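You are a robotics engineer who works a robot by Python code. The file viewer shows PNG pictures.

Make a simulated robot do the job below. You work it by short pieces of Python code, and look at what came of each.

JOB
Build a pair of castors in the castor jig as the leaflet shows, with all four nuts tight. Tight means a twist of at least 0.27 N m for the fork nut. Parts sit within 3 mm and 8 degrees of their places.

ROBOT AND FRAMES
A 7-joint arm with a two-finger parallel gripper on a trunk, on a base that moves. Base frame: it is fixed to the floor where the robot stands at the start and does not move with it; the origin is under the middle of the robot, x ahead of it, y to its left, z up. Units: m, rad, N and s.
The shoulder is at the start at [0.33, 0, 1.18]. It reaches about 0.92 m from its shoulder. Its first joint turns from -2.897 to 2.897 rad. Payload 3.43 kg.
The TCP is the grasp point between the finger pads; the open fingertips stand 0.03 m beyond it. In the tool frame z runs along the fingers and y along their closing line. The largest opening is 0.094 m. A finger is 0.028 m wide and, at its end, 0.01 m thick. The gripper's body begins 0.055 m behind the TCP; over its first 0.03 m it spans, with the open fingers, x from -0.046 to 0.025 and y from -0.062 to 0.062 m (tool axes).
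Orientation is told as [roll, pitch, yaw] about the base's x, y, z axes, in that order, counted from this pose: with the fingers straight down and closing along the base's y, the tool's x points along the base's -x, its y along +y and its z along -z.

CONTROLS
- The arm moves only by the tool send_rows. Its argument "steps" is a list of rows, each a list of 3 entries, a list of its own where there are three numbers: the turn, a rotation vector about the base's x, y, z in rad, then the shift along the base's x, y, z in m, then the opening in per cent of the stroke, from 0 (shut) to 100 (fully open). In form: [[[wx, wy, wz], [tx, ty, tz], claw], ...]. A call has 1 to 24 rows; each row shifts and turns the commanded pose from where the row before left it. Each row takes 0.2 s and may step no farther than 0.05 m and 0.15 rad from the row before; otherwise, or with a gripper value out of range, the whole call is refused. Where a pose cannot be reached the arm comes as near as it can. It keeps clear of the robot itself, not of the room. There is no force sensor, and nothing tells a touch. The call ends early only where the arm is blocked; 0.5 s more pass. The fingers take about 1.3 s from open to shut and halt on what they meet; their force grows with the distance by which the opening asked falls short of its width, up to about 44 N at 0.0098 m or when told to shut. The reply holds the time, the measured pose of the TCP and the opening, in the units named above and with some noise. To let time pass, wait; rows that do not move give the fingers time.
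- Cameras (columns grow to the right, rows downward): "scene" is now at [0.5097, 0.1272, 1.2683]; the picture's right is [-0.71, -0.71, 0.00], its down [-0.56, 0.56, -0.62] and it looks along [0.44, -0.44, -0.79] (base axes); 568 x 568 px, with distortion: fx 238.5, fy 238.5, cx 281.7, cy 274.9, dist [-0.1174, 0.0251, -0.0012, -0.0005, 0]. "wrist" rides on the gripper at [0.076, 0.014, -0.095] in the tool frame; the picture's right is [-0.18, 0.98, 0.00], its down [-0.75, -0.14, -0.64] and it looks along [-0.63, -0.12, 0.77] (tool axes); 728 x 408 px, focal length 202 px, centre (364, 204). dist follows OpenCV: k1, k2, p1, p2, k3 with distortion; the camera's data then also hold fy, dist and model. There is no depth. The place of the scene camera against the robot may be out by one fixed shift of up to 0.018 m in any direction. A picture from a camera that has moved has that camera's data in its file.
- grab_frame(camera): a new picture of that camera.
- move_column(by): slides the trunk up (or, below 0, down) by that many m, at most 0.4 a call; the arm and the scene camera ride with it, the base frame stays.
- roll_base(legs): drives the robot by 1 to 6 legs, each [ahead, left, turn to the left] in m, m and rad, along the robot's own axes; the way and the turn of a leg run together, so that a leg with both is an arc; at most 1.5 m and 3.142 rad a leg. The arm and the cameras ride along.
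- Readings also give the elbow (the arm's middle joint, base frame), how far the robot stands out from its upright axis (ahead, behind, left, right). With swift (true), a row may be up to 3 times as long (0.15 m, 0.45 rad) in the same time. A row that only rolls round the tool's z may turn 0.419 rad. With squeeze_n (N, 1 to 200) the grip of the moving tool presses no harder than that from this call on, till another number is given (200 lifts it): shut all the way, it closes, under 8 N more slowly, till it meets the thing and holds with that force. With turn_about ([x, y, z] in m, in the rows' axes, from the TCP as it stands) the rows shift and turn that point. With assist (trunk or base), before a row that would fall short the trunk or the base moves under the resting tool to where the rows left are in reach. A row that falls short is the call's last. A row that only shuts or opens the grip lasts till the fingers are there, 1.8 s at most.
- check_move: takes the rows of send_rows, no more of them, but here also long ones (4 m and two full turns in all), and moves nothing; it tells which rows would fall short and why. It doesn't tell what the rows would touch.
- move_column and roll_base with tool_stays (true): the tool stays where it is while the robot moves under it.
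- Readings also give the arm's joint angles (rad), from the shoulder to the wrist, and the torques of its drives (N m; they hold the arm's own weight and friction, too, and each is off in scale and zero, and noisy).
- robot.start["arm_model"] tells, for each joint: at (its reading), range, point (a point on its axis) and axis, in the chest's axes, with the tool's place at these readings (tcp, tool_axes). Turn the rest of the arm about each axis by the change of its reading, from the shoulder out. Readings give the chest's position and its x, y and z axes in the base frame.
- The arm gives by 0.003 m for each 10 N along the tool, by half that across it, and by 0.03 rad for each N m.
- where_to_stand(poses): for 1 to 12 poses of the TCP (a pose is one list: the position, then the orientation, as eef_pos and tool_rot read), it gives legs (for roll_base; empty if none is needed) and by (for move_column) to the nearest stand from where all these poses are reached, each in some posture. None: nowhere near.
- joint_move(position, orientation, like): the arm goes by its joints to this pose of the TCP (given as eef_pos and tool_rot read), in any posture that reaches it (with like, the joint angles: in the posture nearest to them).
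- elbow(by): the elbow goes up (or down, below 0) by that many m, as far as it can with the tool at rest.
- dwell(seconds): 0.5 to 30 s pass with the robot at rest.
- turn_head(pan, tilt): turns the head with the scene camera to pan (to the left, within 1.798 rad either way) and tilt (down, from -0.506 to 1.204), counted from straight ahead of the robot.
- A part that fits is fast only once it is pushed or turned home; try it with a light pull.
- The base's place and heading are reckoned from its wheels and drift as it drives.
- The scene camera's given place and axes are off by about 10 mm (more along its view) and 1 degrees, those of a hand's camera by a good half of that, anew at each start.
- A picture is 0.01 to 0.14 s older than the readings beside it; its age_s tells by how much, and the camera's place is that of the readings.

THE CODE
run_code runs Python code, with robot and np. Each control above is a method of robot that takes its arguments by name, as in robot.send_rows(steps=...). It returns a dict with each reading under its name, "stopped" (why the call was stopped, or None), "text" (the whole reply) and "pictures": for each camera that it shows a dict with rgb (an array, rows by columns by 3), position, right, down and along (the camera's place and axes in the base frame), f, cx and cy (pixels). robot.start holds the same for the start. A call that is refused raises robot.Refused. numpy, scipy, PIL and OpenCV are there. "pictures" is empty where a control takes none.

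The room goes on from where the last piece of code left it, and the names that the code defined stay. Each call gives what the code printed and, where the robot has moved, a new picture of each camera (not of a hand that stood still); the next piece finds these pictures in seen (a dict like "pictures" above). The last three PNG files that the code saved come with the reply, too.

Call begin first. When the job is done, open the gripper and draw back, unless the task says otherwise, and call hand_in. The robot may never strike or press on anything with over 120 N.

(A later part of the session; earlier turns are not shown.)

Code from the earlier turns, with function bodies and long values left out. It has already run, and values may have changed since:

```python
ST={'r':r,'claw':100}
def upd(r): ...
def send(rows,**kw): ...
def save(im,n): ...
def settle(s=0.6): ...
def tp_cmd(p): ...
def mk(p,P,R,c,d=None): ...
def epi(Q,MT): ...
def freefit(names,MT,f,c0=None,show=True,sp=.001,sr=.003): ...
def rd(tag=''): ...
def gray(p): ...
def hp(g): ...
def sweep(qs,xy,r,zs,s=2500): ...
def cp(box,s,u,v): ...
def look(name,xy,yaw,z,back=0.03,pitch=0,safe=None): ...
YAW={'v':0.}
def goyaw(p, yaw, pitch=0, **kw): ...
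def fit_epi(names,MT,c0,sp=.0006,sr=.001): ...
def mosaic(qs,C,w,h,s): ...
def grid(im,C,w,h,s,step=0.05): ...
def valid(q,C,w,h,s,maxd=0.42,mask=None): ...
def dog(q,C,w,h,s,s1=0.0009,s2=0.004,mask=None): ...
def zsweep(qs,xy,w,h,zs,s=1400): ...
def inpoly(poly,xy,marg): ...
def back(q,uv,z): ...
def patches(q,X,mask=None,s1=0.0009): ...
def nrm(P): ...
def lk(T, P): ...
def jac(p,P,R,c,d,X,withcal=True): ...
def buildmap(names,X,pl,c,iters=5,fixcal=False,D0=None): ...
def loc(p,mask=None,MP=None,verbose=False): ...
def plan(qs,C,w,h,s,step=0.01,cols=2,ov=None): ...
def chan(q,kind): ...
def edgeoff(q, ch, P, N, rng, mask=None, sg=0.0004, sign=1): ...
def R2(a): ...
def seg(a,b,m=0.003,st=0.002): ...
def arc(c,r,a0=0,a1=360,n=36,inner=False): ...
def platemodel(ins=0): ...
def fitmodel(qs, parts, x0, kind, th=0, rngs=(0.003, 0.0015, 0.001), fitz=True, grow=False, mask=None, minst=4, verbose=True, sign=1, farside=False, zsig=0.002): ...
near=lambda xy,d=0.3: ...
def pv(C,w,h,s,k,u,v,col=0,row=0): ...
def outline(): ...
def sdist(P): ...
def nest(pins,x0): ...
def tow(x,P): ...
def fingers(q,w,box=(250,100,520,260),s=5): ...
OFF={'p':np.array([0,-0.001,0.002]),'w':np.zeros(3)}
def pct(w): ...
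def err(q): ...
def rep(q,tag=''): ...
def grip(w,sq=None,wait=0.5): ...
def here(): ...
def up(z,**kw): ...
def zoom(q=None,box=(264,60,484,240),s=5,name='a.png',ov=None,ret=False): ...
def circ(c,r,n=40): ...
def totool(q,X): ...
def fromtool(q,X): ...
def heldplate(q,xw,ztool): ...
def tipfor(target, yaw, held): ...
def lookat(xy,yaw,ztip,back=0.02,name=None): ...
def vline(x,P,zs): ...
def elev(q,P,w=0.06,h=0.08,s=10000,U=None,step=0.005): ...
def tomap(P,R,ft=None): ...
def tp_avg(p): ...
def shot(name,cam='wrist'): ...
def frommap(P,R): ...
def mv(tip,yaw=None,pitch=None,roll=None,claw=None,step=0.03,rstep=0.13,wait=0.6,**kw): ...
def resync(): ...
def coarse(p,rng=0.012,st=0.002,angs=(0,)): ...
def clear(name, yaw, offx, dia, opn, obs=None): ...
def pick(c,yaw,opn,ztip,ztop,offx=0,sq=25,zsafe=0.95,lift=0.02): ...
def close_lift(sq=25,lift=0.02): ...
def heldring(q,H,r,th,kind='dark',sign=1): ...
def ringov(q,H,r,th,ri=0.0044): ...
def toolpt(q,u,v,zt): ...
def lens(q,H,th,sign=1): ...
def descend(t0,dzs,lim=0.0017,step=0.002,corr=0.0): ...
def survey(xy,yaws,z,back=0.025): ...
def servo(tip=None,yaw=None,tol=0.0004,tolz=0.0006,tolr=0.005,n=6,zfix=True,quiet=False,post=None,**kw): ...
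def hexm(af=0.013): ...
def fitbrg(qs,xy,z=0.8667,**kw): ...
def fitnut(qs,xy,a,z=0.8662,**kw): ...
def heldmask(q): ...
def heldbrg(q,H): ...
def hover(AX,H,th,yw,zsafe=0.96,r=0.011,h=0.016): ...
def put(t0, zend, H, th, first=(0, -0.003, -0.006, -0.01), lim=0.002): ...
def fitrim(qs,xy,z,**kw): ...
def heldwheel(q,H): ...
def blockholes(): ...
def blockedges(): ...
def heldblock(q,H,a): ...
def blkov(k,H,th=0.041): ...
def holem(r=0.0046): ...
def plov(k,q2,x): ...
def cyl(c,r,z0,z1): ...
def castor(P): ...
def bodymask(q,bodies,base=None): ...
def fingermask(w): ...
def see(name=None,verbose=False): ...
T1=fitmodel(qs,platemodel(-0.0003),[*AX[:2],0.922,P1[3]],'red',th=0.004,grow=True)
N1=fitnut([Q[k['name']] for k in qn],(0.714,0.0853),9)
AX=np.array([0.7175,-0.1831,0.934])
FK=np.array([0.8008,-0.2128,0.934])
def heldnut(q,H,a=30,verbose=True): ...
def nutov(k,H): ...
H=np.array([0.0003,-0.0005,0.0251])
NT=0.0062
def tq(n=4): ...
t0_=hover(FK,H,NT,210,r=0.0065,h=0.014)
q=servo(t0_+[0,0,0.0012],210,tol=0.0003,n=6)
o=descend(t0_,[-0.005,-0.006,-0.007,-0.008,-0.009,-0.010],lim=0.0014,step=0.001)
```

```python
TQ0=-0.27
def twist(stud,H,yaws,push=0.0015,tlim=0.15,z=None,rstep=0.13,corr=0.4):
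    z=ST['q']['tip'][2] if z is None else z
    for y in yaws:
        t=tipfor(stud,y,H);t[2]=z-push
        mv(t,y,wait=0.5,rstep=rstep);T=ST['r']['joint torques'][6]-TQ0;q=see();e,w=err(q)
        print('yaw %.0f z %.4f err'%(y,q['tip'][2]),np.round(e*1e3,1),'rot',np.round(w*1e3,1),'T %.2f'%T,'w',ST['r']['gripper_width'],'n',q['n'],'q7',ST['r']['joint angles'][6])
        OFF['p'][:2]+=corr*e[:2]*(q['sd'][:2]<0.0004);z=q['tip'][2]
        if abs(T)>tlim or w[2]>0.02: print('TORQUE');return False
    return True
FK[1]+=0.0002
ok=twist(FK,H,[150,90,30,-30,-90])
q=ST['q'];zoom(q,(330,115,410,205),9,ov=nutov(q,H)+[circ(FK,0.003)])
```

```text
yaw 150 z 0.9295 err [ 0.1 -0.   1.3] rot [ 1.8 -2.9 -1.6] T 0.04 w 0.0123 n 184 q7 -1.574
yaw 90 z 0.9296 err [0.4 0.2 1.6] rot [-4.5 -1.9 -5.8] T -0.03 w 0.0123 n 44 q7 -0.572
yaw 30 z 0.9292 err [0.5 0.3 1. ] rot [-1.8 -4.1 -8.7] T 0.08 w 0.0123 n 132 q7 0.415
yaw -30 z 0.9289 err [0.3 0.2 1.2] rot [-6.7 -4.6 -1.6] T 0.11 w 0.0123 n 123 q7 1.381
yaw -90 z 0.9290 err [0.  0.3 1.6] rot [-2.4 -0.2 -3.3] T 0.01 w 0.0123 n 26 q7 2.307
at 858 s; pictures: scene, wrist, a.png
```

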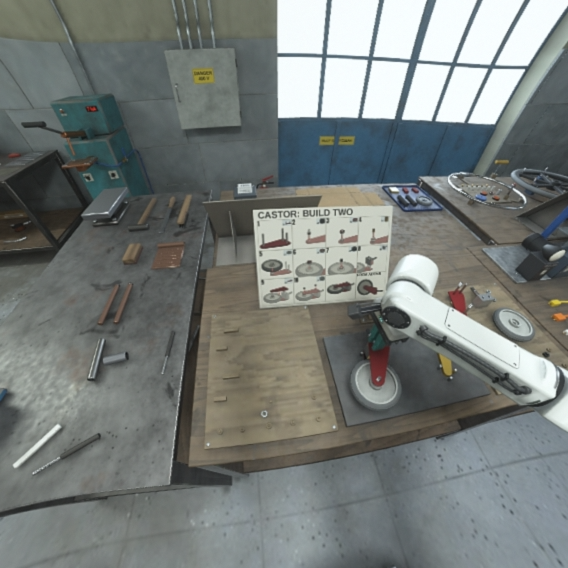

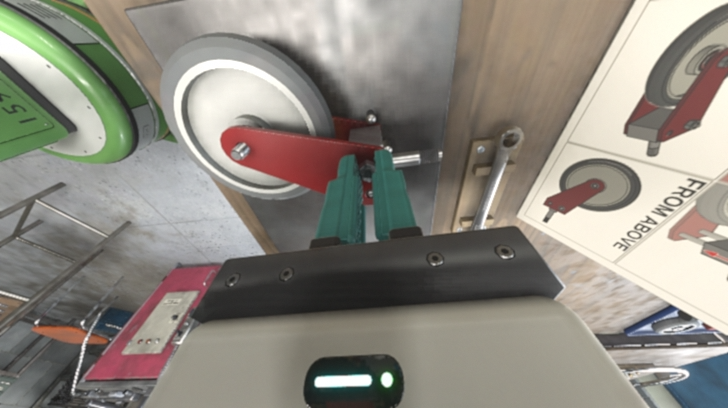

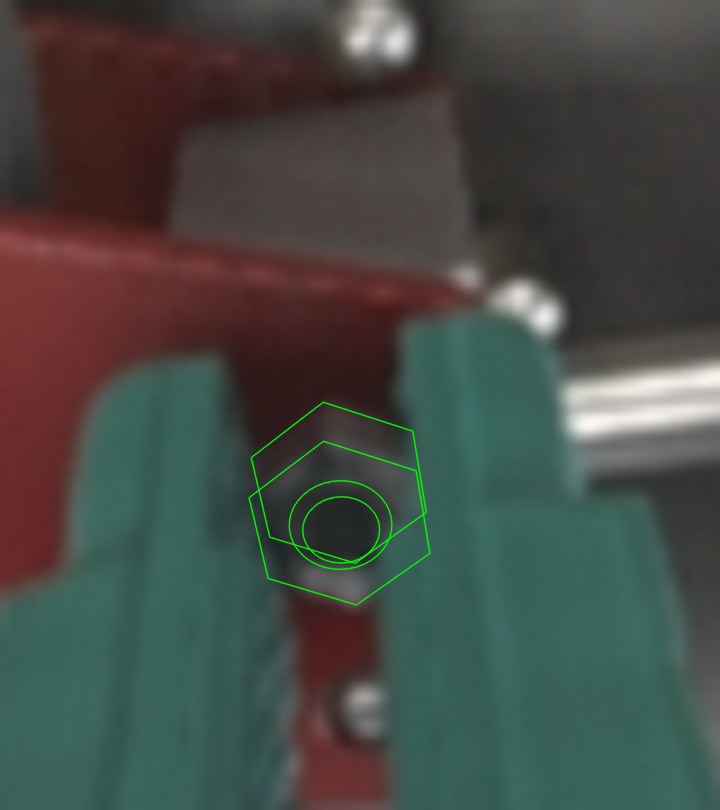

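```python
def regrip(stud,ynew=210,zg=None,sq=30,opn=0.024):
    z=ST['q']['tip'][2];zg=z if zg is None else zg
    t=here();t[2]=z;mv(t,wait=0.3)
    send([[[0,0,0],[0,0,0],pct(opn)]]);settle(0.4)
    t[2]=max(z,0.929);mv(t,wait=0,step=0.004)
    t=tipfor(stud,ynew,HN);t[2]=max(z,0.929);mv(t,ynew,wait=0,rstep=0.145)
    t[2]=zg;q=servo(t,ynew,tol=0.0004,tolz=0.0005,tolr=0.008,n=6,step=0.003)
    w=grip(0,sq=sq);q=see();rep(q,'shut');return q,w
HN=np.array([0.0,-0.0004,0.025])
q,w=regrip(FK)
zoom(q,(330,115,410,205),9,ov=nutov(q,H)+[circ(FK,0.003)],name='b.png')
if abs(w-0.0123)<0.0005:
    ok=twist(FK,HN,[150,90,30,-30,-90])
    q=ST['q'];zoom(q,(330,115,410,205),9,ov=nutov(q,H)+[circ(FK,0.003)])
```

```text
Traceback (most recent call last):
  File "code87", line 11, in <module>
    q,w=regrip(FK)
        ~~~~~~^^^^
  File "code87", line 4, in regrip
    t=here();t[2]=z;mv(t,wait=0.3)
                    ~~^^^^^^^^^^^^
  File "code40", line 23, in mv
    if wait: settle(wait)
             ~~~~~~^^^^^^
  File "code11", line 2, in settle
    def settle(s=0.6): return upd(robot.dwell(seconds=s))
                                  ~~~~~~~~~~~^^^^^^^^^^^
Refused: 0.3 is not a number from 0.5 to 30
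at 858 s; pictures: scene, wrist
```

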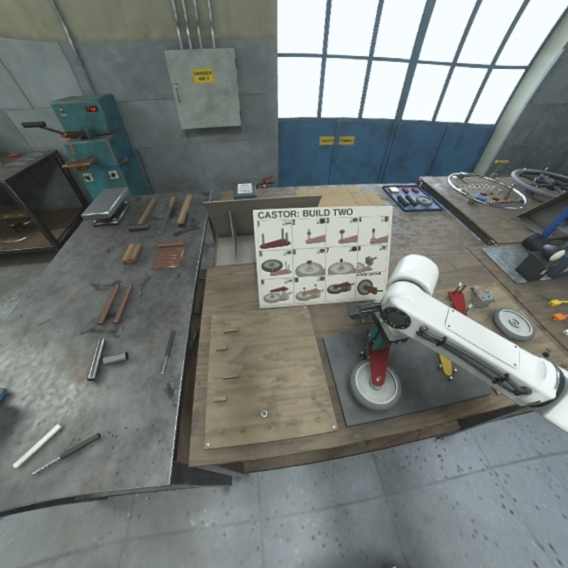

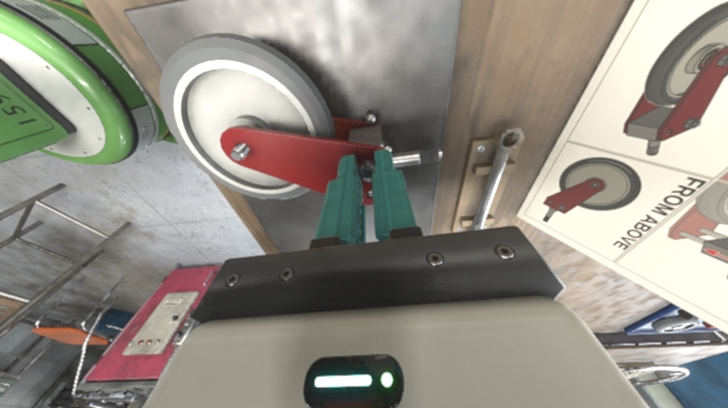

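```python
def settle(s=0.6): return upd(robot.dwell(seconds=max(s,0.5)))
q,w=regrip(FK)
zoom(q,(330,115,410,205),9,ov=nutov(q,H)+[circ(FK,0.003)],name='b.png')
if abs(w-0.0123)<0.0005:
    ok=twist(FK,HN,[150,90,30,-30,-90])
    q=ST['q'];zoom(q,(330,115,410,205),9,ov=nutov(q,H)+[circ(FK,0.003)])
```

```text
servo5 n372 n 84 tip [ 0.8008 -0.2124  0.9286] err [-0.22  0.56 -0.36] rot [-0.2  0.5 -1.7] sd [0.1  0.16 0.15] w 0.0242
grip 0.0123
shut n373 n 87 tip [ 0.8009 -0.2125  0.929 ] err [-0.08  0.48  0.03] rot [-0.3  0.6 -1.9] sd [0.1  0.16 0.14] w 0.0123
yaw 150 z 0.9289 err [0.1 0.8 1.4] rot [-0.8  0.7 -6.8] T 0.11 w 0.0123 n 183 q7 -1.58
yaw 90 z 0.9286 err [0.6 0.9 1.2] rot [-0.5 -3.2 -7.7] T -0.07 w 0.0123 n 44 q7 -0.585
yaw 30 z 0.9285 err [0.8 0.5 1.4] rot [-1.2 -2.9 -5.7] T -0.02 w 0.0123 n 126 q7 0.393
yaw -30 z 0.9283 err [ 0.4 -0.3  1.3] rot [-1.9 -3.7 -6.4] T 0.03 w 0.0123 n 120 q7 1.349
yaw -90 z 0.9281 err [ 0.1 -0.1  1.3] rot [-1.1  2.7 -2.5] T -0.08 w 0.0123 n 26 q7 2.271
at 891 s; pictures: scene, wrist, b.png, a.png
```

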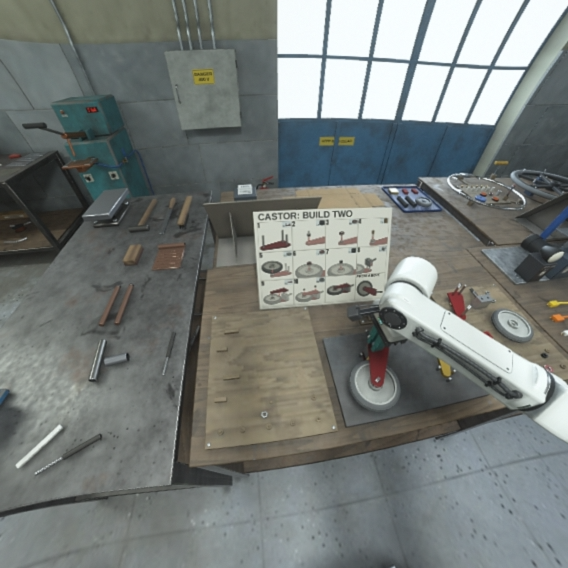

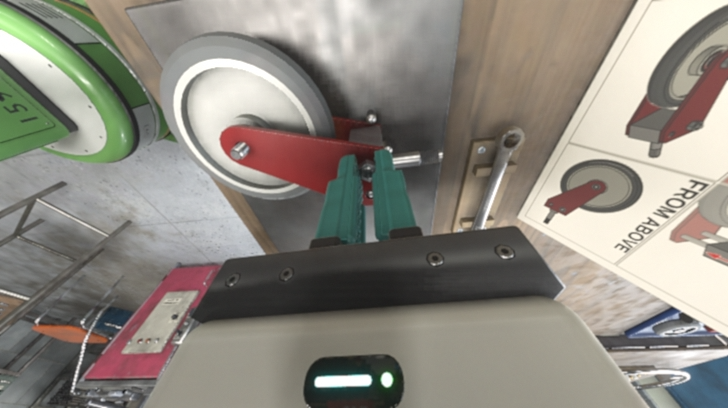

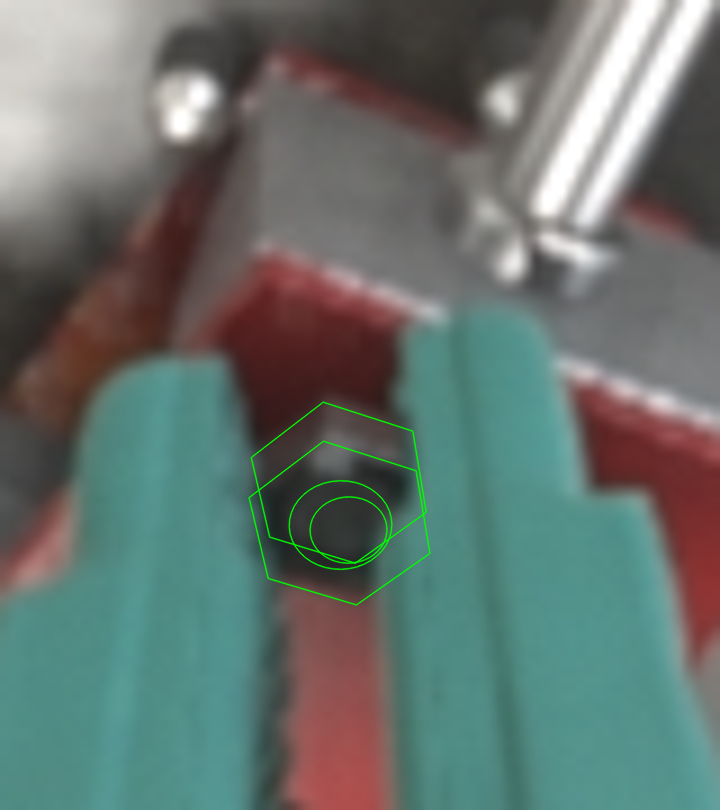

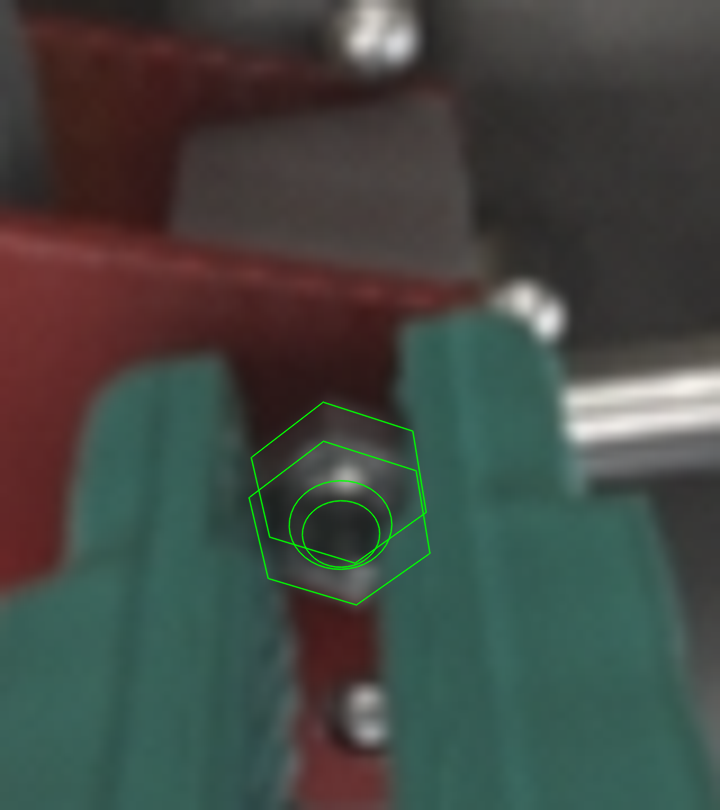

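```python
DEG=600;ZB0=0.9286
def zb(): return ZB0-0.00125*DEG/360
for s in range(3):
    q,w=regrip(FK,zg=zb()+0.0018)
    if abs(w-0.0123)>0.0006: print('odd width');break
    z0=q['tip'][2];ys=[150,90,30,-30,-90] if s<2 else [180,150,120,90,60,30,0,-30,-60,-90]
    ok=twist(FK,HN,ys,tlim=0.22);DEG+=210-YAW['v'];print('nut bottom',zb())
    if not ok: break
q=ST['q'];zoom(q,(330,115,410,205),9,ov=nutov(q,H)+[circ(FK,0.003)])
```

```text
servo2 n381 n 84 tip [ 0.801  -0.2126  0.9286] err [0.02 0.38 0.24] rot [ 0.1  3.8 -2.7] sd [0.1  0.17 0.15] w 0.0243
grip 0.012
shut n382 n 87 tip [ 0.8016 -0.2128  0.9288] err [0.57 0.13 0.45] rot [ 1.1  5.2 -3. ] sd [0.1  0.16 0.14] w 0.012
yaw 150 z 0.9284 err [0.5 0.4 1.1] rot [-0.9 -1.4  1.3] T 0.04 w 0.012 n 185 q7 -1.583
yaw 90 z 0.9282 err [0.6 0.6 1.3] rot [-0.5  1.4 -1. ] T -0.02 w 0.012 n 45 q7 -0.592
yaw 30 z 0.9280 err [ 0.9 -0.1  1.4] rot [0.7 1.5 2.8] T -0.05 w 0.012 n 126 q7 0.386
yaw -30 z 0.9278 err [ 0.8 -0.   1.3] rot [-0.9  1.3  0.2] T -0.07 w 0.012 n 119 q7 1.342
yaw -90 z 0.9273 err [ 0.9 -0.5  1. ] rot [-0.   1.9 -6. ] T 0.05 w 0.012 n 26 q7 2.271
nut bottom 0.9254749999999999
servo1 n389 n 82 tip [ 0.8008 -0.2132  0.9274] err [-0.15 -0.21  0.13] rot [-0.4  1.4  1.7] sd [0.1  0.17 0.16] w 0.0243
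grip 0.0124
shut n390 n 87 tip [ 0.801  -0.2131  0.9269] err [-0.05 -0.16 -0.33] rot [0.6 2.6 1.5] sd [0.09 0.16 0.14] w 0.0124
yaw 150 z 0.9267 err [0.4 0.6 1.2] rot [ 1.2 -1.9  3.8] T -0.03 w 0.0124 n 184 q7 -1.587
yaw 90 z 0.9269 err [1.2 0.2 1.7] rot [ 1.7  1.2 -6.2] T 0.02 w 0.0124 n 42 q7 -0.592
yaw 30 z 0.9264 err [ 1.6 -0.4  1. ] rot [-1.1 -0.2 -0.1] T 0.00 w 0.0124 n 127 q7 0.379
yaw -30 z 0.9261 err [ 1.3 -0.3  1.3] rot [-2.5  2.1 -5.3] T 0.08 w 0.0124 n 119 q7 1.34
yaw -90 z 0.9262 err [-0.1 -0.3  1.6] rot [-1.6  1.9 -4.1] T 0.02 w 0.0124 n 26 q7 2.26
nut bottom 0.9244333333333333
servo5 n401 n 82 tip [ 0.8013 -0.2135  0.9262] err [ 0.25 -0.58 -0.02] rot [-2.9  0.7 -5.2] sd [0.1  0.16 0.15] w 0.0245
grip 0.0123
shut n402 n 86 tip [ 0.8015 -0.2126  0.926 ] err [ 0.46  0.37 -0.26] rot [-2.4  3.4 -5.7] sd [0.1  0.16 0.15] w 0.0123
yaw 180 z 0.9257 err [ 0.7 -0.1  1.2] rot [ 0.6  5.8 -9.3] T 0.02 w 0.0125 n 207 q7 -2.094
yaw 150 z 0.9256 err [ 0.7 -0.3  1.4] rot [-1.  -3.7 -6.1] T 0.01 w 0.0125 n 180 q7 -1.588
yaw 120 z 0.9254 err [ 0.6 -0.4  1.3] rot [ 1.1 -4.9 -9.1] T 0.04 w 0.0125 n 95 q7 -1.091
yaw 90 z 0.9250 err [ 0.6 -0.3  1.1] rot [ 1.5 -6.7 -8.5] T 0.04 w 0.0125 n 41 q7 -0.593
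yaw 60 z 0.9252 err [ 0.1 -0.1  1.7] rot [-0.6 -8.5 -7.8] T -0.06 w 0.0125 n 9 q7 -0.11
yaw 30 z 0.9252 err [0.1 0.  1.5] rot [-5.5 -1.2 -7.1] T -0.06 w 0.0125 n 127 q7 0.375
yaw 0 z 0.9251 err [-0.1  0.   1.4] rot [-2.  -4.2 -6.1] T 0.15 w 0.0125 n 165 q7 0.848
yaw -30 z 0.9250 err [-0.3 -0.1  1.5] rot [-3.6 -5.9 -1.2] T 0.16 w 0.0123 n 121 q7 1.311
yaw -60 z 0.9248 err [-0.5  0.3  1.3] rot [-5.2 -1.3 -6.7] T 0.22 w 0.0124 n 55 q7 1.775
TORQUE
nut bottom 0.9234958333333333
at 990 s; pictures: scene, wrist, a.png
```

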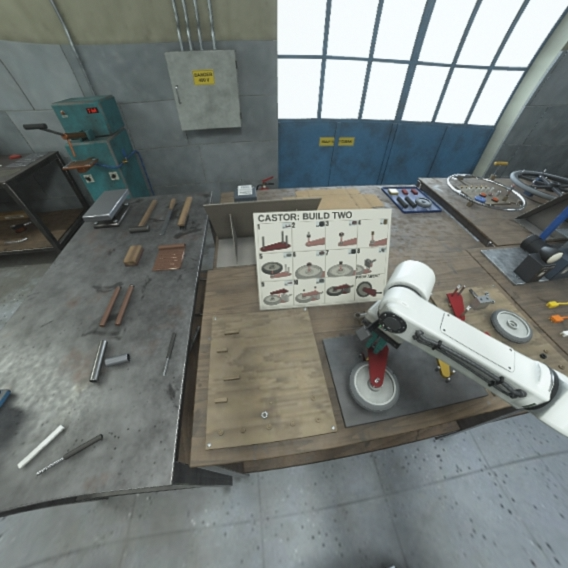

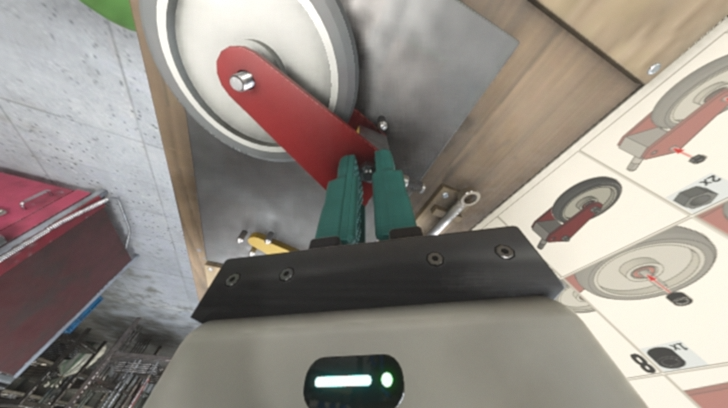

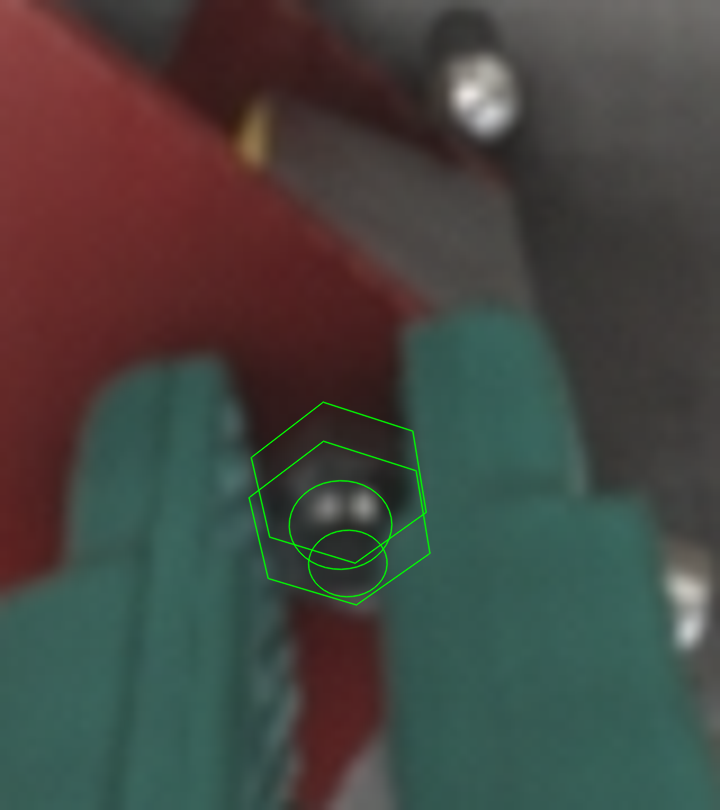

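```python
print('held torque',tq(6)-TQ0)
q,w=regrip(FK,ynew=180,zg=0.9252,sq=200,opn=0.020)
print('idle',tq(6)-TQ0)
def tighten(stud,yaws,target=0.55,push=0.0012):
    z=ST['q']['tip'][2]
    for y in yaws:
        t=tipfor(stud,y,HN);t[2]=z-push
        mv(t,y,wait=0,rstep=0.07);T=tq(4)-TQ0;q=see();e,w=err(q)
        print('yaw %.0f z %.4f err'%(y,q['tip'][2]),np.round(e*1e3,1),'rot',np.round(w*1e3,1),'T %.2f'%T,'w',ST['r']['gripper_width'],'n',q['n'])
        OFF['p'][:2]+=0.3*e[:2]*(q['sd'][:2]<0.0004)
        if T>target or ST['r']['gripper_width']>0.0135: return T
    return T
T=tighten(FK,range(165,59,-15),target=0.45)
q=ST['q'];zoom(q,(300,90,440,230),6)
```

```text
held torque 0.050000000000000044
servo2 n414 n 207 tip [ 0.8008 -0.2132  0.9252] err [ 0.02 -0.22  0.05] rot [ 6.6 -2.5  3.1] sd [0.1  0.11 0.1 ] w 0.0204
grip 0.0121
shut n415 n 208 tip [ 0.8011 -0.2132  0.9249] err [ 0.25 -0.21 -0.3 ] rot [ 6.7 -2.8  4.4] sd [0.1 0.1 0.1] w 0.0121
idle 0.03666666666666671
yaw 165 z 0.9247 err [ 0.2 -0.3  1. ] rot [6.4 1.  4.1] T 0.10 w 0.0121 n 208
yaw 150 z 0.9247 err [ 0.5 -0.1  1. ] rot [2.2 0.2 2. ] T 0.14 w 0.0121 n 179
yaw 135 z 0.9246 err [ 0.4 -0.4  0.9] rot [ 0.6 -4.5  6.5] T 0.17 w 0.0121 n 136
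yaw 120 z 0.9245 err [ 0.4 -0.4  0.8] rot [-1.1 -4.9  7.1] T 0.18 w 0.0121 n 95
yaw 105 z 0.9244 err [ 0.6 -0.4  0.7] rot [ 3.1 -1.1  3.8] T 0.21 w 0.0122 n 68
yaw 90 z 0.9247 err [ 0.5 -0.6  1. ] rot [-2.1 -0.1  3.2] T 0.19 w 0.0122 n 43
yaw 75 z 0.9245 err [0.7 0.1 0.8] rot [-2.3 -4.4  1.4] T 0.16 w 0.0129 n 18
yaw 60 z 0.9244 err [1.1 1.1 0.7] rot [-3.5 -6.9  5. ] T 0.15 w 0.0135 n 8
at 1037 s; pictures: scene, wrist, a.png
```

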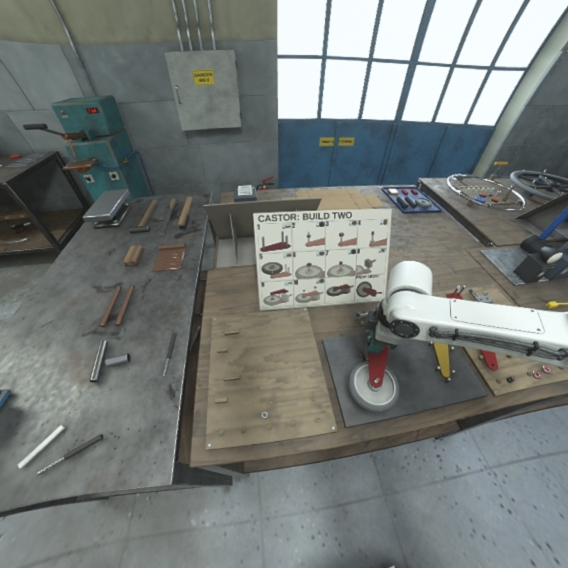

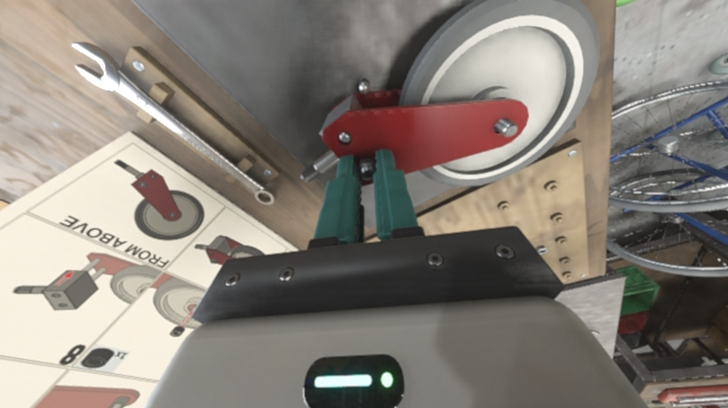

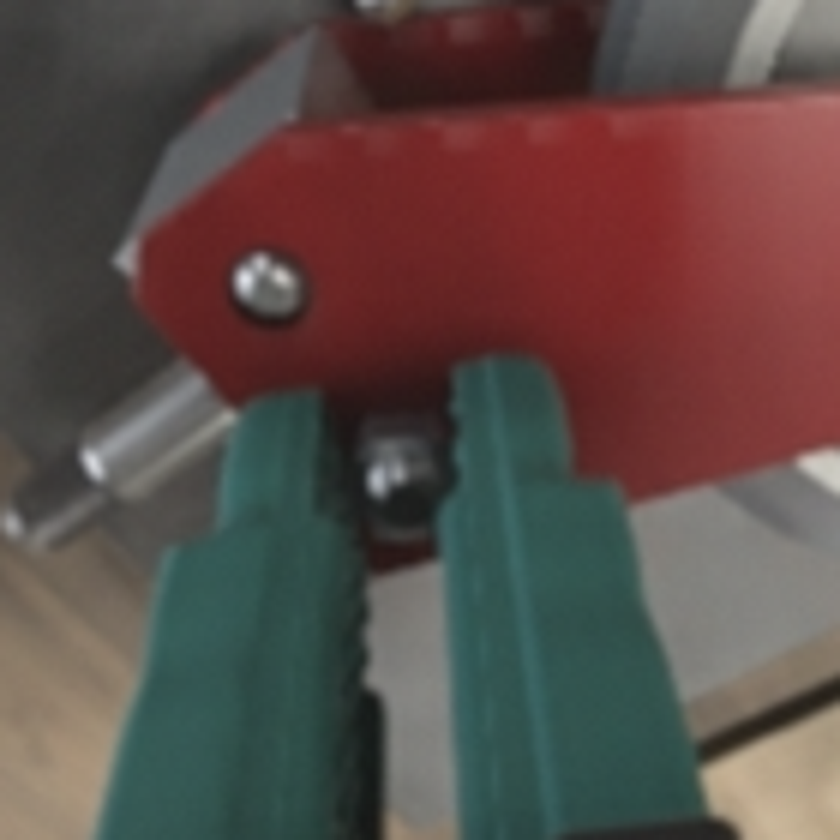

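```python
t=here();t[2]=0.9246;mv(t,63,wait=0.5)
grip(0.022);up(0.95,step=0.01);grip(0.05)
qs=survey((0.76,-0.2),(120,30,-40),0.955,back=0.0)
T1=fitmodel(qs,platemodel(-0.0003),T1[:4],'red',th=0.004)
save(np.vstack([plan(qs,[*AX[:2],0.934],0.04,0.04,12000,step=0.005,cols=3,ov=[circ(AX,0.003)]),plan(qs,[*FK[:2],0.9295],0.04,0.04,12000,step=0.005,cols=3,ov=[circ(FK,0.0075)])]),'a.png')
mv([0.74,0.0,0.955],20,wait=0)
q0=pick(N1,39.2,0.024,0.8613,0.8662,zsafe=0.92)
q1,q2=close_lift(sq=30)
H=totool(q1,N1[:3])[0];print(H);print(heldnut(q2,H))
save(np.hstack([zoom(k,(340,140,400,200),10,ov=nutov(k,H),ret=True) for k in (q0,q1,q2)]),'b.png')
```

```text
grip 0.0218
grip 0.0497
 n424 n 96 tip [ 0.7595 -0.1995  0.9537] err [-0.55  0.53 -1.33] rot [ 1.4 -2.1  0.5] sd [0.13 0.17 0.19] w 0.0497
 n425 n 101 tip [ 0.7603 -0.1993  0.9542] err [ 0.33  0.71 -0.85] rot [ 1.6 -3.4  1.6] sd [0.1  0.16 0.08] w 0.0497
 n426 n 102 tip [ 0.7598 -0.2005  0.9548] err [-0.17 -0.5  -0.17] rot [0.7 3.6 4.4] sd [0.1  0.14 0.09] w 0.0497
fit [ 0.7182 -0.182   0.9232] ang -4.13 grow -0.00 n 331 med 0.19 parts [-0.11, 0.18, -0.19, -0.28, 0.11]
servo2 n429 n 119 tip [0.714  0.0861 0.8862] err [-0.06  0.7   0.02] rot [0.2 2.3 1.4] sd [0.09 0.1  0.15] w 0.0236
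servo3 n433 n 101 tip [0.7148 0.085  0.8703] err [ 0.74 -0.33  0.09] rot [0.6 1.9 1.9] sd [0.11 0.11 0.15] w 0.0236
servo2 n436 n 90 tip [0.7146 0.0854 0.8616] err [0.51 0.01 0.27] rot [0.6 2.7 1.5] sd [0.12 0.11 0.16] w 0.0236
grip 0.0123
shut n437 n 96 tip [0.7142 0.0855 0.8616] err [0.1  0.16 0.28] rot [0.3 2.9 1.5] sd [0.12 0.11 0.16] w 0.0123
lifted n438 n 120 tip [0.7141 0.0857 0.8823] err [-0.02  0.3   0.97] rot [-0.1  2.9  1.2] sd [0.09 0.1  0.15] w 0.0123
[ 0.0002 -0.0001  0.0255]
fit [0.7135 0.0852 0.8868] ang 66.82 grow 0.00 n 42 med 0.11 parts [None, 0.22, 0.11, None, 0.03, None, 0.06]
(array([0.0008, 0.    , 0.0255]), np.float64(27.55617367689779))
at 1072 s; pictures: scene, wrist, a.png, b.png
```

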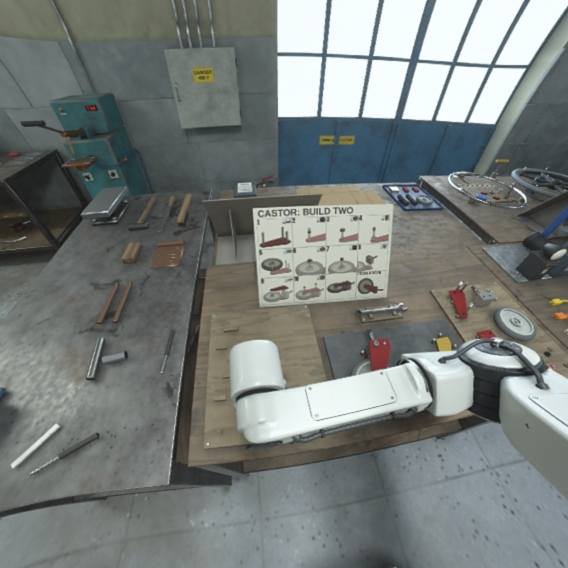

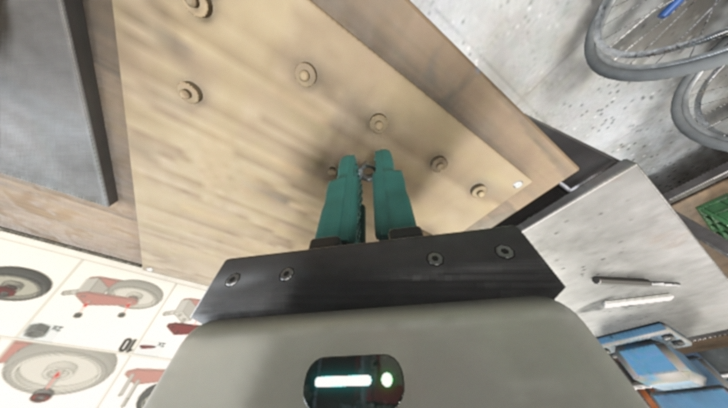

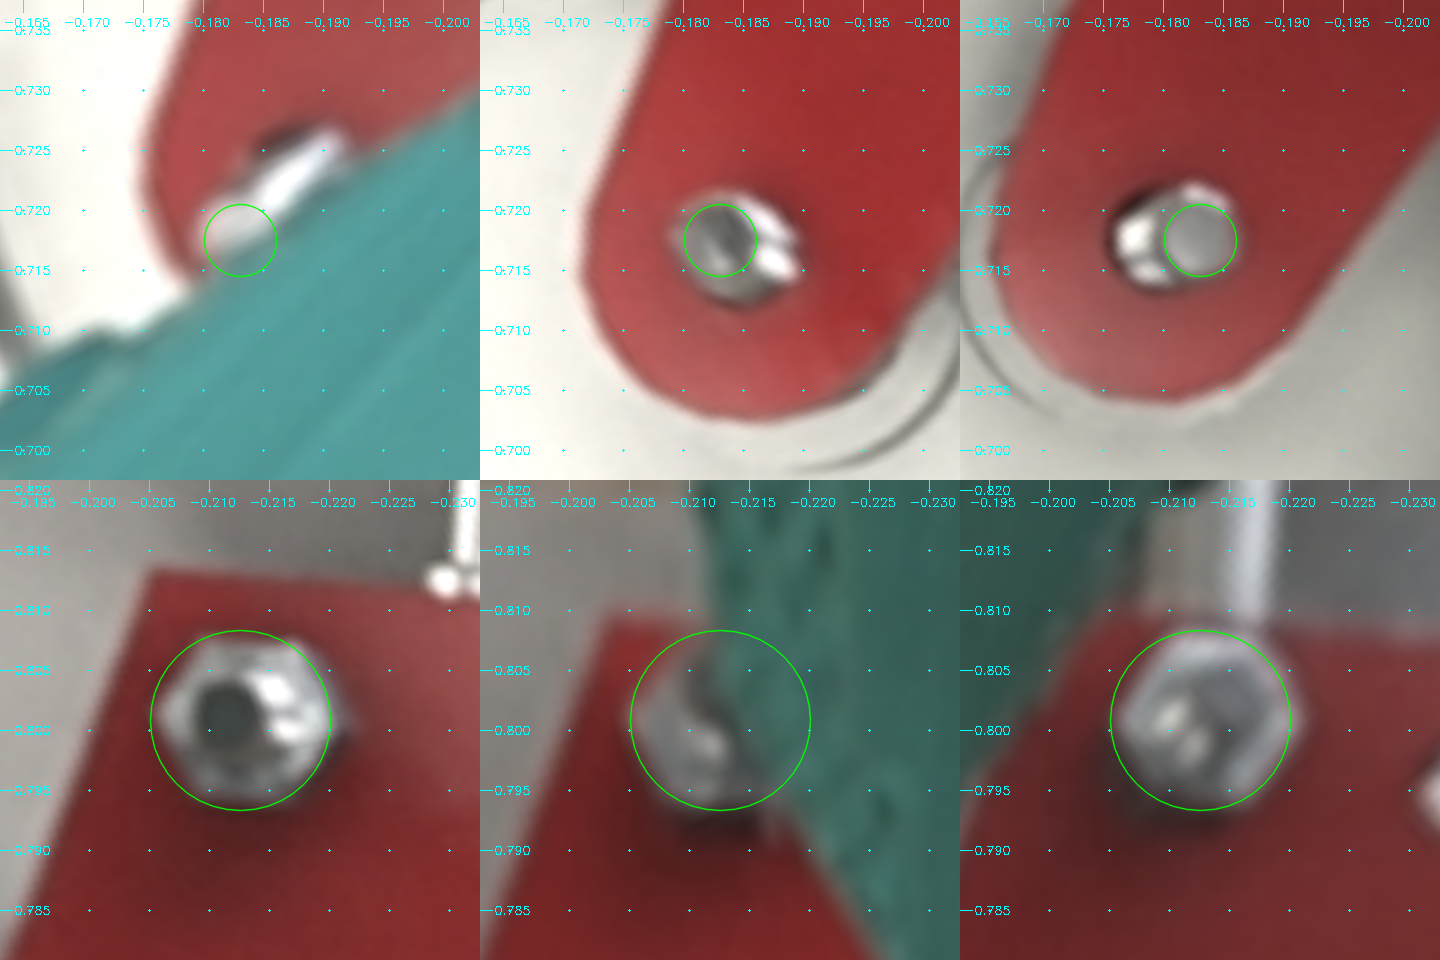

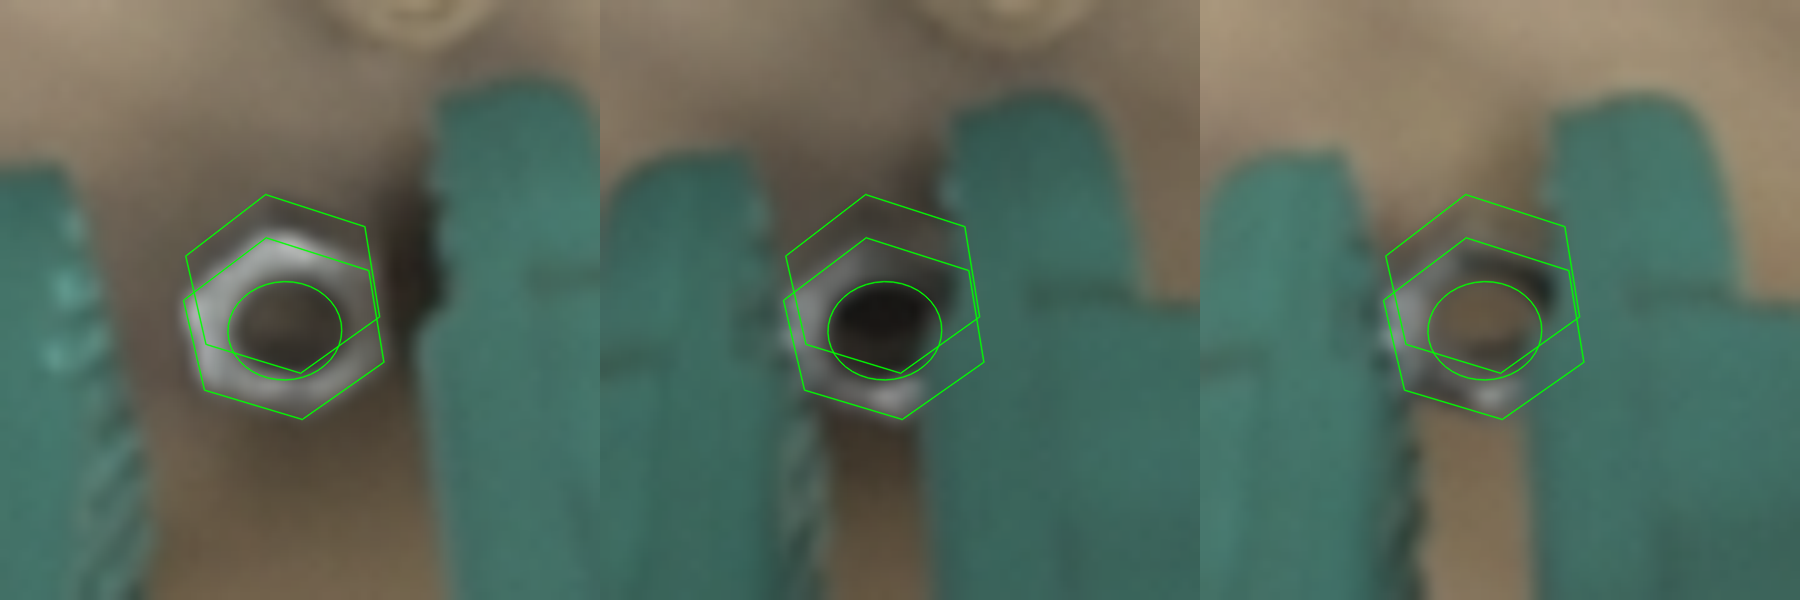

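```python
H=np.array([0.0003,-0.0004,0.0255]);AX[:2]=[0.7178,-0.1828]
up(0.96,wait=0);mv([0.74,-0.1,0.96],130,wait=0)
t0_=hover(AX,H,NT,200,r=0.0065,h=0.014);print(ST['r']['joint angles'])
q=servo(t0_+[0,0,0.0012],200,tol=0.0004,n=5)
o=descend(t0_,[0,-0.001,-0.002,-0.003,-0.004,-0.005,-0.006,-0.007,-0.008],lim=0.0014,step=0.001,corr=0.3)
save(np.hstack([zoom(k,(340,135,400,200),10,ov=nutov(k,H)+[circ(AX,0.003)],ret=True) for k in (q,o[-1])]),'b.png')
if o[-1]['tip'][2]<0.9315: ok=twist(AX,H,[140,80,20,-40,-100],tlim=0.25)
```

```text
servo3 n442 n 60 tip [ 0.7175 -0.1827  0.9491] err [-0.16  0.61 -0.64] rot [-1.3 -0.5  1. ] sd [0.12 0.19 0.13] w 0.0123
servo5 n448 n 57 tip [ 0.7176 -0.1831  0.9382] err [-0.05  0.16 -0.5 ] rot [-1.3 -1.   1.2] sd [0.12 0.2  0.13] w 0.0123
[1.061, 1.641, -2.321, 2.265, 1.087, -0.969, -2.162]
servo0 n449 n 57 tip [ 0.7179 -0.1832  0.9369] err [ 0.2   0.08 -0.04] rot [-1.3 -1.2  1.6] sd [0.12 0.19 0.13] w 0.0123
dz 0.0 n450 n 55 tip [ 0.7175 -0.1831  0.9361] err [-0.18  0.14  0.37] rot [-0.9 -0.1  1.3] sd [0.12 0.19 0.13] w 0.0123
dz -1.0 n451 n 55 tip [ 0.7178 -0.1832  0.9344] err [ 0.19  0.07 -0.32] rot [-1.  -0.6  1.7] sd [0.12 0.21 0.14] w 0.0123
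dz -2.0 n452 n 55 tip [ 0.7179 -0.1832  0.9344] err [0.21 0.04 0.73] rot [-1.  -0.7  1.6] sd [0.12 0.2  0.13] w 0.0123
dz -3.0 n453 n 56 tip [ 0.7181 -0.1833  0.933 ] err [ 0.44 -0.01  0.32] rot [-1.2 -0.4  1.4] sd [0.12 0.21 0.14] w 0.0123
dz -4.0 n454 n 55 tip [ 0.7174 -0.1833  0.9327] err [-0.27 -0.03  1.  ] rot [-0.3 -2.2  0.9] sd [0.11 0.19 0.13] w 0.0123
dz -5.0 n455 n 56 tip [ 0.7178 -0.1831  0.9311] err [0.11 0.14 0.39] rot [-1.  -2.8  1.9] sd [0.12 0.2  0.13] w 0.0123
dz -6.0 n456 n 54 tip [ 0.7178 -0.183   0.9311] err [0.14 0.25 1.41] rot [-2.  -2.5  1.9] sd [0.12 0.2  0.13] w 0.0123
LAG
yaw 140 z 0.9308 err [0.1 0.2 1.2] rot [-2.2 -5.3  3.2] T 0.09 w 0.0123 n 187 q7 -1.26
yaw 80 z 0.9311 err [-0.3  0.   1.8] rot [-1.1 -5.2 -1.4] T 0.02 w 0.0123 n 31 q7 -0.332
yaw 20 z 0.9304 err [ 0.5 -0.2  0.8] rot [ 1.7  3.4 -0.8] T -0.07 w 0.0123 n 79 q7 0.572
yaw -40 z 0.9303 err [ 0.3 -0.5  1.3] rot [ 2.8  2.9 -6.3] T -0.06 w 0.0123 n 111 q7 1.569
yaw -100 z 0.9303 err [-0.  -0.1  1.6] rot [3.4 1.2 1.1] T 0.03 w 0.0123 n 16 q7 2.552
at 1113 s; pictures: scene, wrist, a.png, b.png
```

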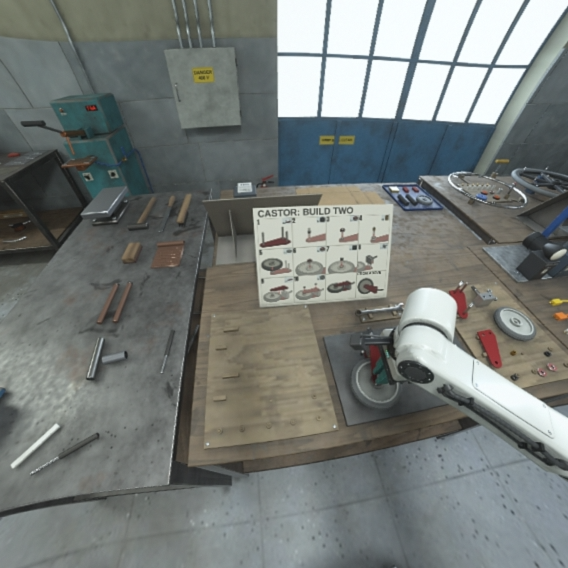

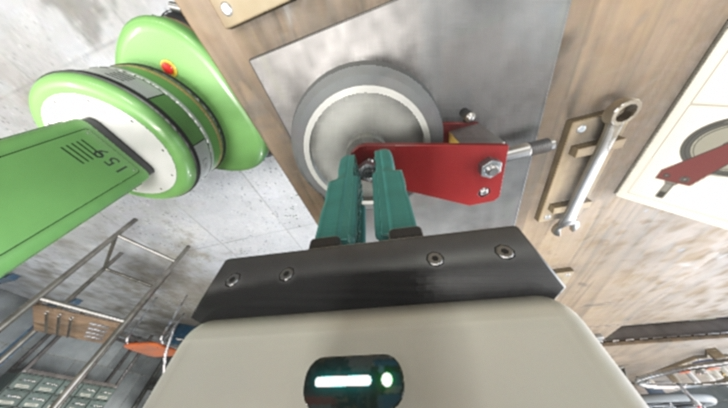

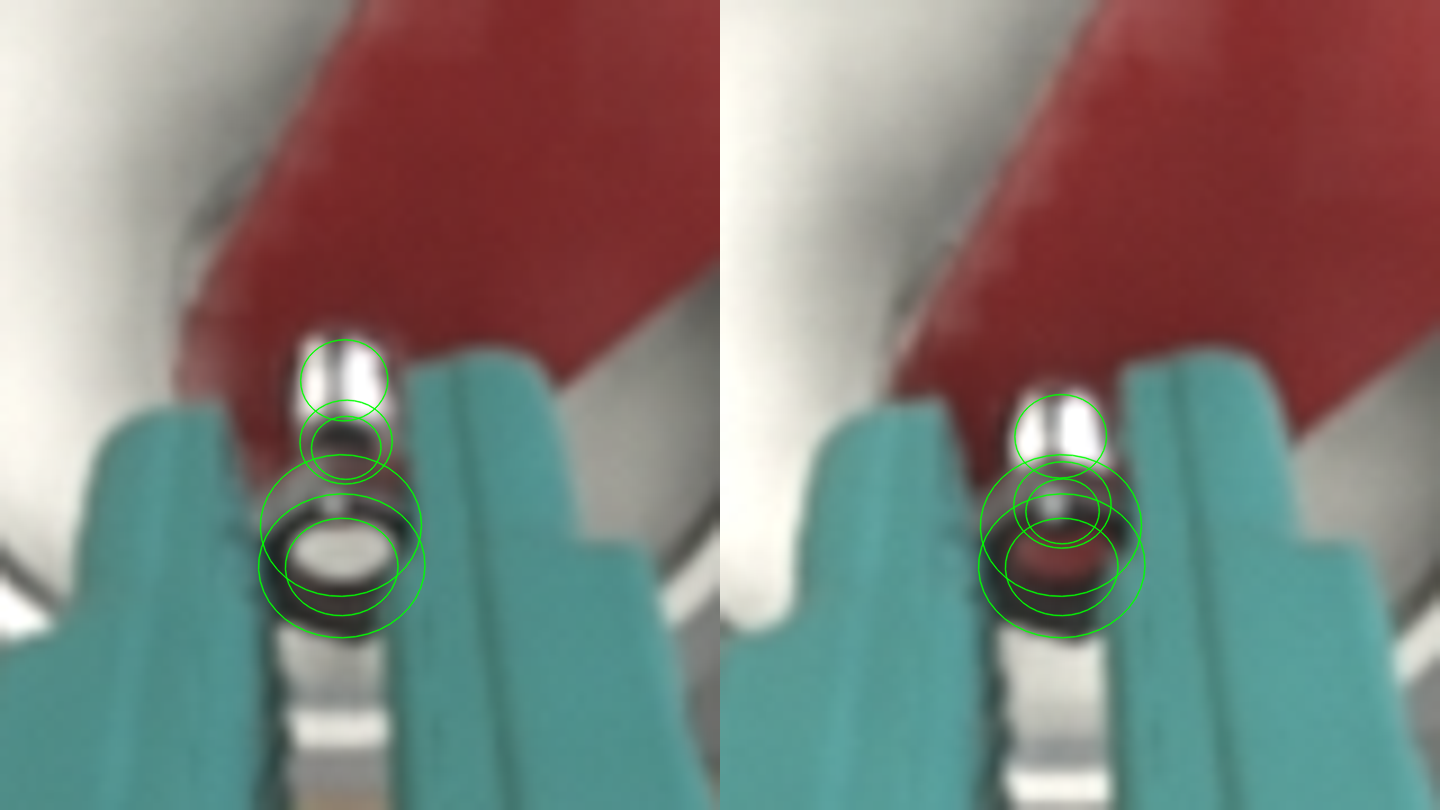

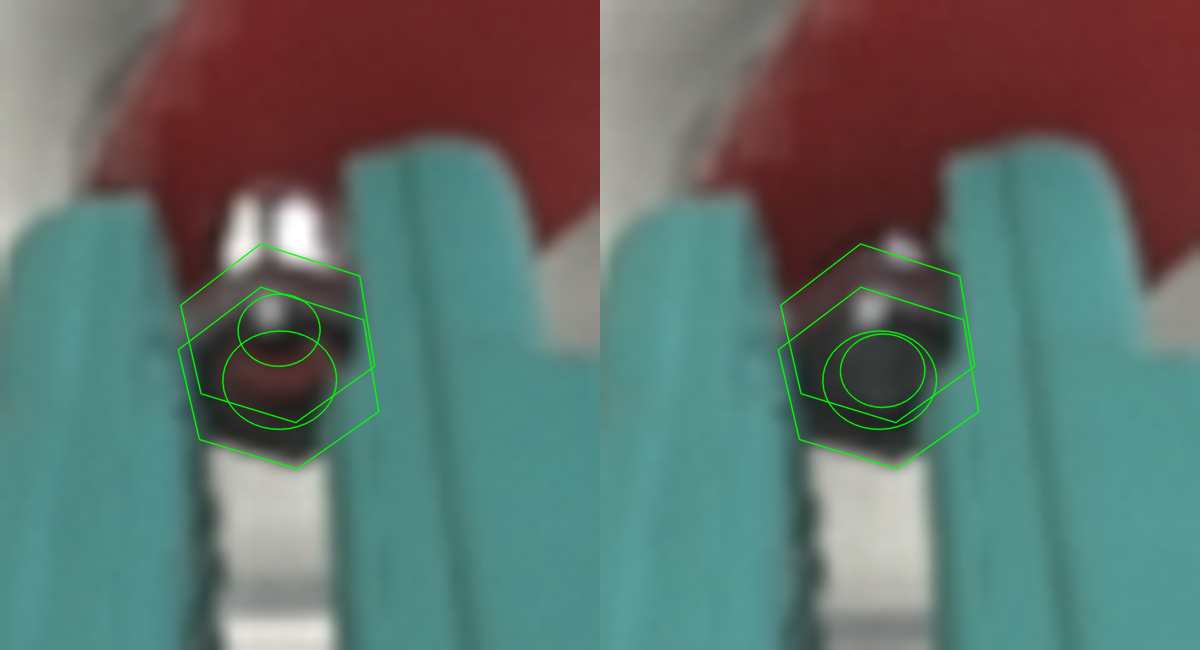

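```python
DEG=300;ZB0=0.9295
for s in range(4):
    q,w=regrip(AX,ynew=200,zg=zb()+0.0018)
    if abs(w-0.0123)>0.0006: print('odd width');break
    ok=twist(AX,HN,[140,80,20,-40,-100],tlim=0.22);DEG+=200-YAW['v'];print('nut bottom',zb())
    if not ok: break
q=ST['q'];zoom(q,(300,90,440,230),6)
```

```text
servo2 n464 n 54 tip [ 0.7183 -0.183   0.9299] err [ 0.32  0.22 -0.39] rot [ 0.1 -0.6  2.4] sd [0.11 0.19 0.13] w 0.024
grip 0.0119
shut n465 n 55 tip [ 0.7178 -0.1831  0.9301] err [-0.14  0.1  -0.12] rot [-0.2  0.8  1.6] sd [0.11 0.19 0.13] w 0.0119
yaw 140 z 0.9299 err [0.2 0.7 1.2] rot [ 2.7  0.1 -4.2] T 0.02 w 0.0119 n 185 q7 -1.21
yaw 80 z 0.9295 err [0.7 0.3 1.1] rot [ 3.4 -4.6  0.5] T 0.01 w 0.0119 n 32 q7 -0.257
yaw 20 z 0.9296 err [ 0.5 -0.2  1.6] rot [ 1.9 -0.  -5.2] T -0.03 w 0.0119 n 77 q7 0.688
yaw -40 z 0.9293 err [ 0.3 -1.   1.2] rot [ 0.7 -4.9 -2.2] T -0.03 w 0.0119 n 110 q7 1.637
yaw -100 z 0.9294 err [-0.3 -0.3  1.7] rot [-2.3  3.2 -7.4] T 0.05 w 0.0119 n 15 q7 2.655
nut bottom 0.9274166666666667
servo5 n476 n 54 tip [ 0.7182 -0.1833  0.929 ] err [ 0.25 -0.08 -0.2 ] rot [-0.4 -1.   1.2] sd [0.12 0.2  0.13] w 0.0242
grip 0.012
shut n477 n 55 tip [ 0.7176 -0.1829  0.9291] err [-0.34  0.27 -0.13] rot [-0.   0.3  1.1] sd [0.12 0.2  0.13] w 0.012
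yaw 140 z 0.9288 err [-0.2  0.1  1.2] rot [ 5.8 -2.3 -0.2] T 0.08 w 0.012 n 184 q7 -1.215
yaw 80 z 0.9282 err [0.5 0.1 0.9] rot [ 4.  -2.3 -0.7] T 0.02 w 0.012 n 30 q7 -0.267
yaw 20 z 0.9283 err [ 0.6 -0.3  1.6] rot [ 0.9 -2.  -2. ] T 0.10 w 0.012 n 78 q7 0.67
yaw -40 z 0.9281 err [ 0.5 -0.9  1.3] rot [ 0.7 -0.5 -3.7] T 0.03 w 0.012 n 109 q7 1.607
yaw -100 z 0.9283 err [-0.1 -0.7  1.6] rot [ 1.   2.  -0.2] T 0.08 w 0.012 n 16 q7 2.608
nut bottom 0.926375
servo3 n486 n 55 tip [ 0.7177 -0.1831  0.9285] err [-0.21  0.11  0.31] rot [-0.7  1.6 -3.6] sd [0.11 0.2  0.13] w 0.024
grip 0.0121
shut n487 n 53 tip [ 0.7179 -0.1831  0.9281] err [-0.02  0.11 -0.05] rot [-0.6  3.5 -3.6] sd [0.11 0.2  0.13] w 0.0121
yaw 140 z 0.9278 err [0.2 0.5 1.2] rot [ 3.3  3.  -7.2] T 0.05 w 0.0121 n 180 q7 -1.216
yaw 80 z 0.9280 err [ 0.3 -0.3  1.6] rot [ 3.  -0.8  0.9] T 0.00 w 0.0121 n 30 q7 -0.262
yaw 20 z 0.9275 err [ 0.6 -0.8  1. ] rot [ 2.3 -0.6 -5.6] T -0.01 w 0.0121 n 76 q7 0.691
yaw -40 z 0.9271 err [ 0.4 -1.   1.2] rot [-1.7  0.6 -7.2] T 0.04 w 0.0121 n 109 q7 1.644
yaw -100 z 0.9271 err [ 0.  -0.1  1.5] rot [  0.8   0.2 -13.7] T 0.01 w 0.0121 n 15 q7 2.667
nut bottom 0.9253333333333333
servo2 n495 n 53 tip [ 0.7179 -0.1828  0.9272] err [-0.08  0.35  0.07] rot [0.3 1.2 0.4] sd [0.11 0.2  0.13] w 0.0241
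grip 0.0122
shut n496 n 54 tip [ 0.7184 -0.1829  0.9274] err [0.46 0.24 0.3 ] rot [0.6 2.2 0.3] sd [0.11 0.2  0.13] w 0.0122
yaw 140 z 0.9271 err [0.6 0.3 1.1] rot [-0.6  1.3  5.6] T 0.02 w 0.0122 n 181 q7 -1.201
yaw 80 z 0.9271 err [0.5 0.2 1.6] rot [-3.5  7.4 -2. ] T 0.02 w 0.0122 n 32 q7 -0.23
yaw 20 z 0.9268 err [ 0.7 -0.2  1.1] rot [1.5 1.4 3.2] T 0.09 w 0.0122 n 74 q7 0.721
yaw -40 z 0.9267 err [ 0.8 -0.3  1.5] rot [2.3 3.7 7.1] T 0.18 w 0.0133 n 110 q7 1.656
yaw -100 z 0.9267 err [0.4 0.2 1.5] rot [-0.4  1.1  6.5] T 0.22 w 0.0133 n 17 q7 2.634
TORQUE
nut bottom 0.9242916666666666
at 1236 s; pictures: scene, wrist, a.png
```

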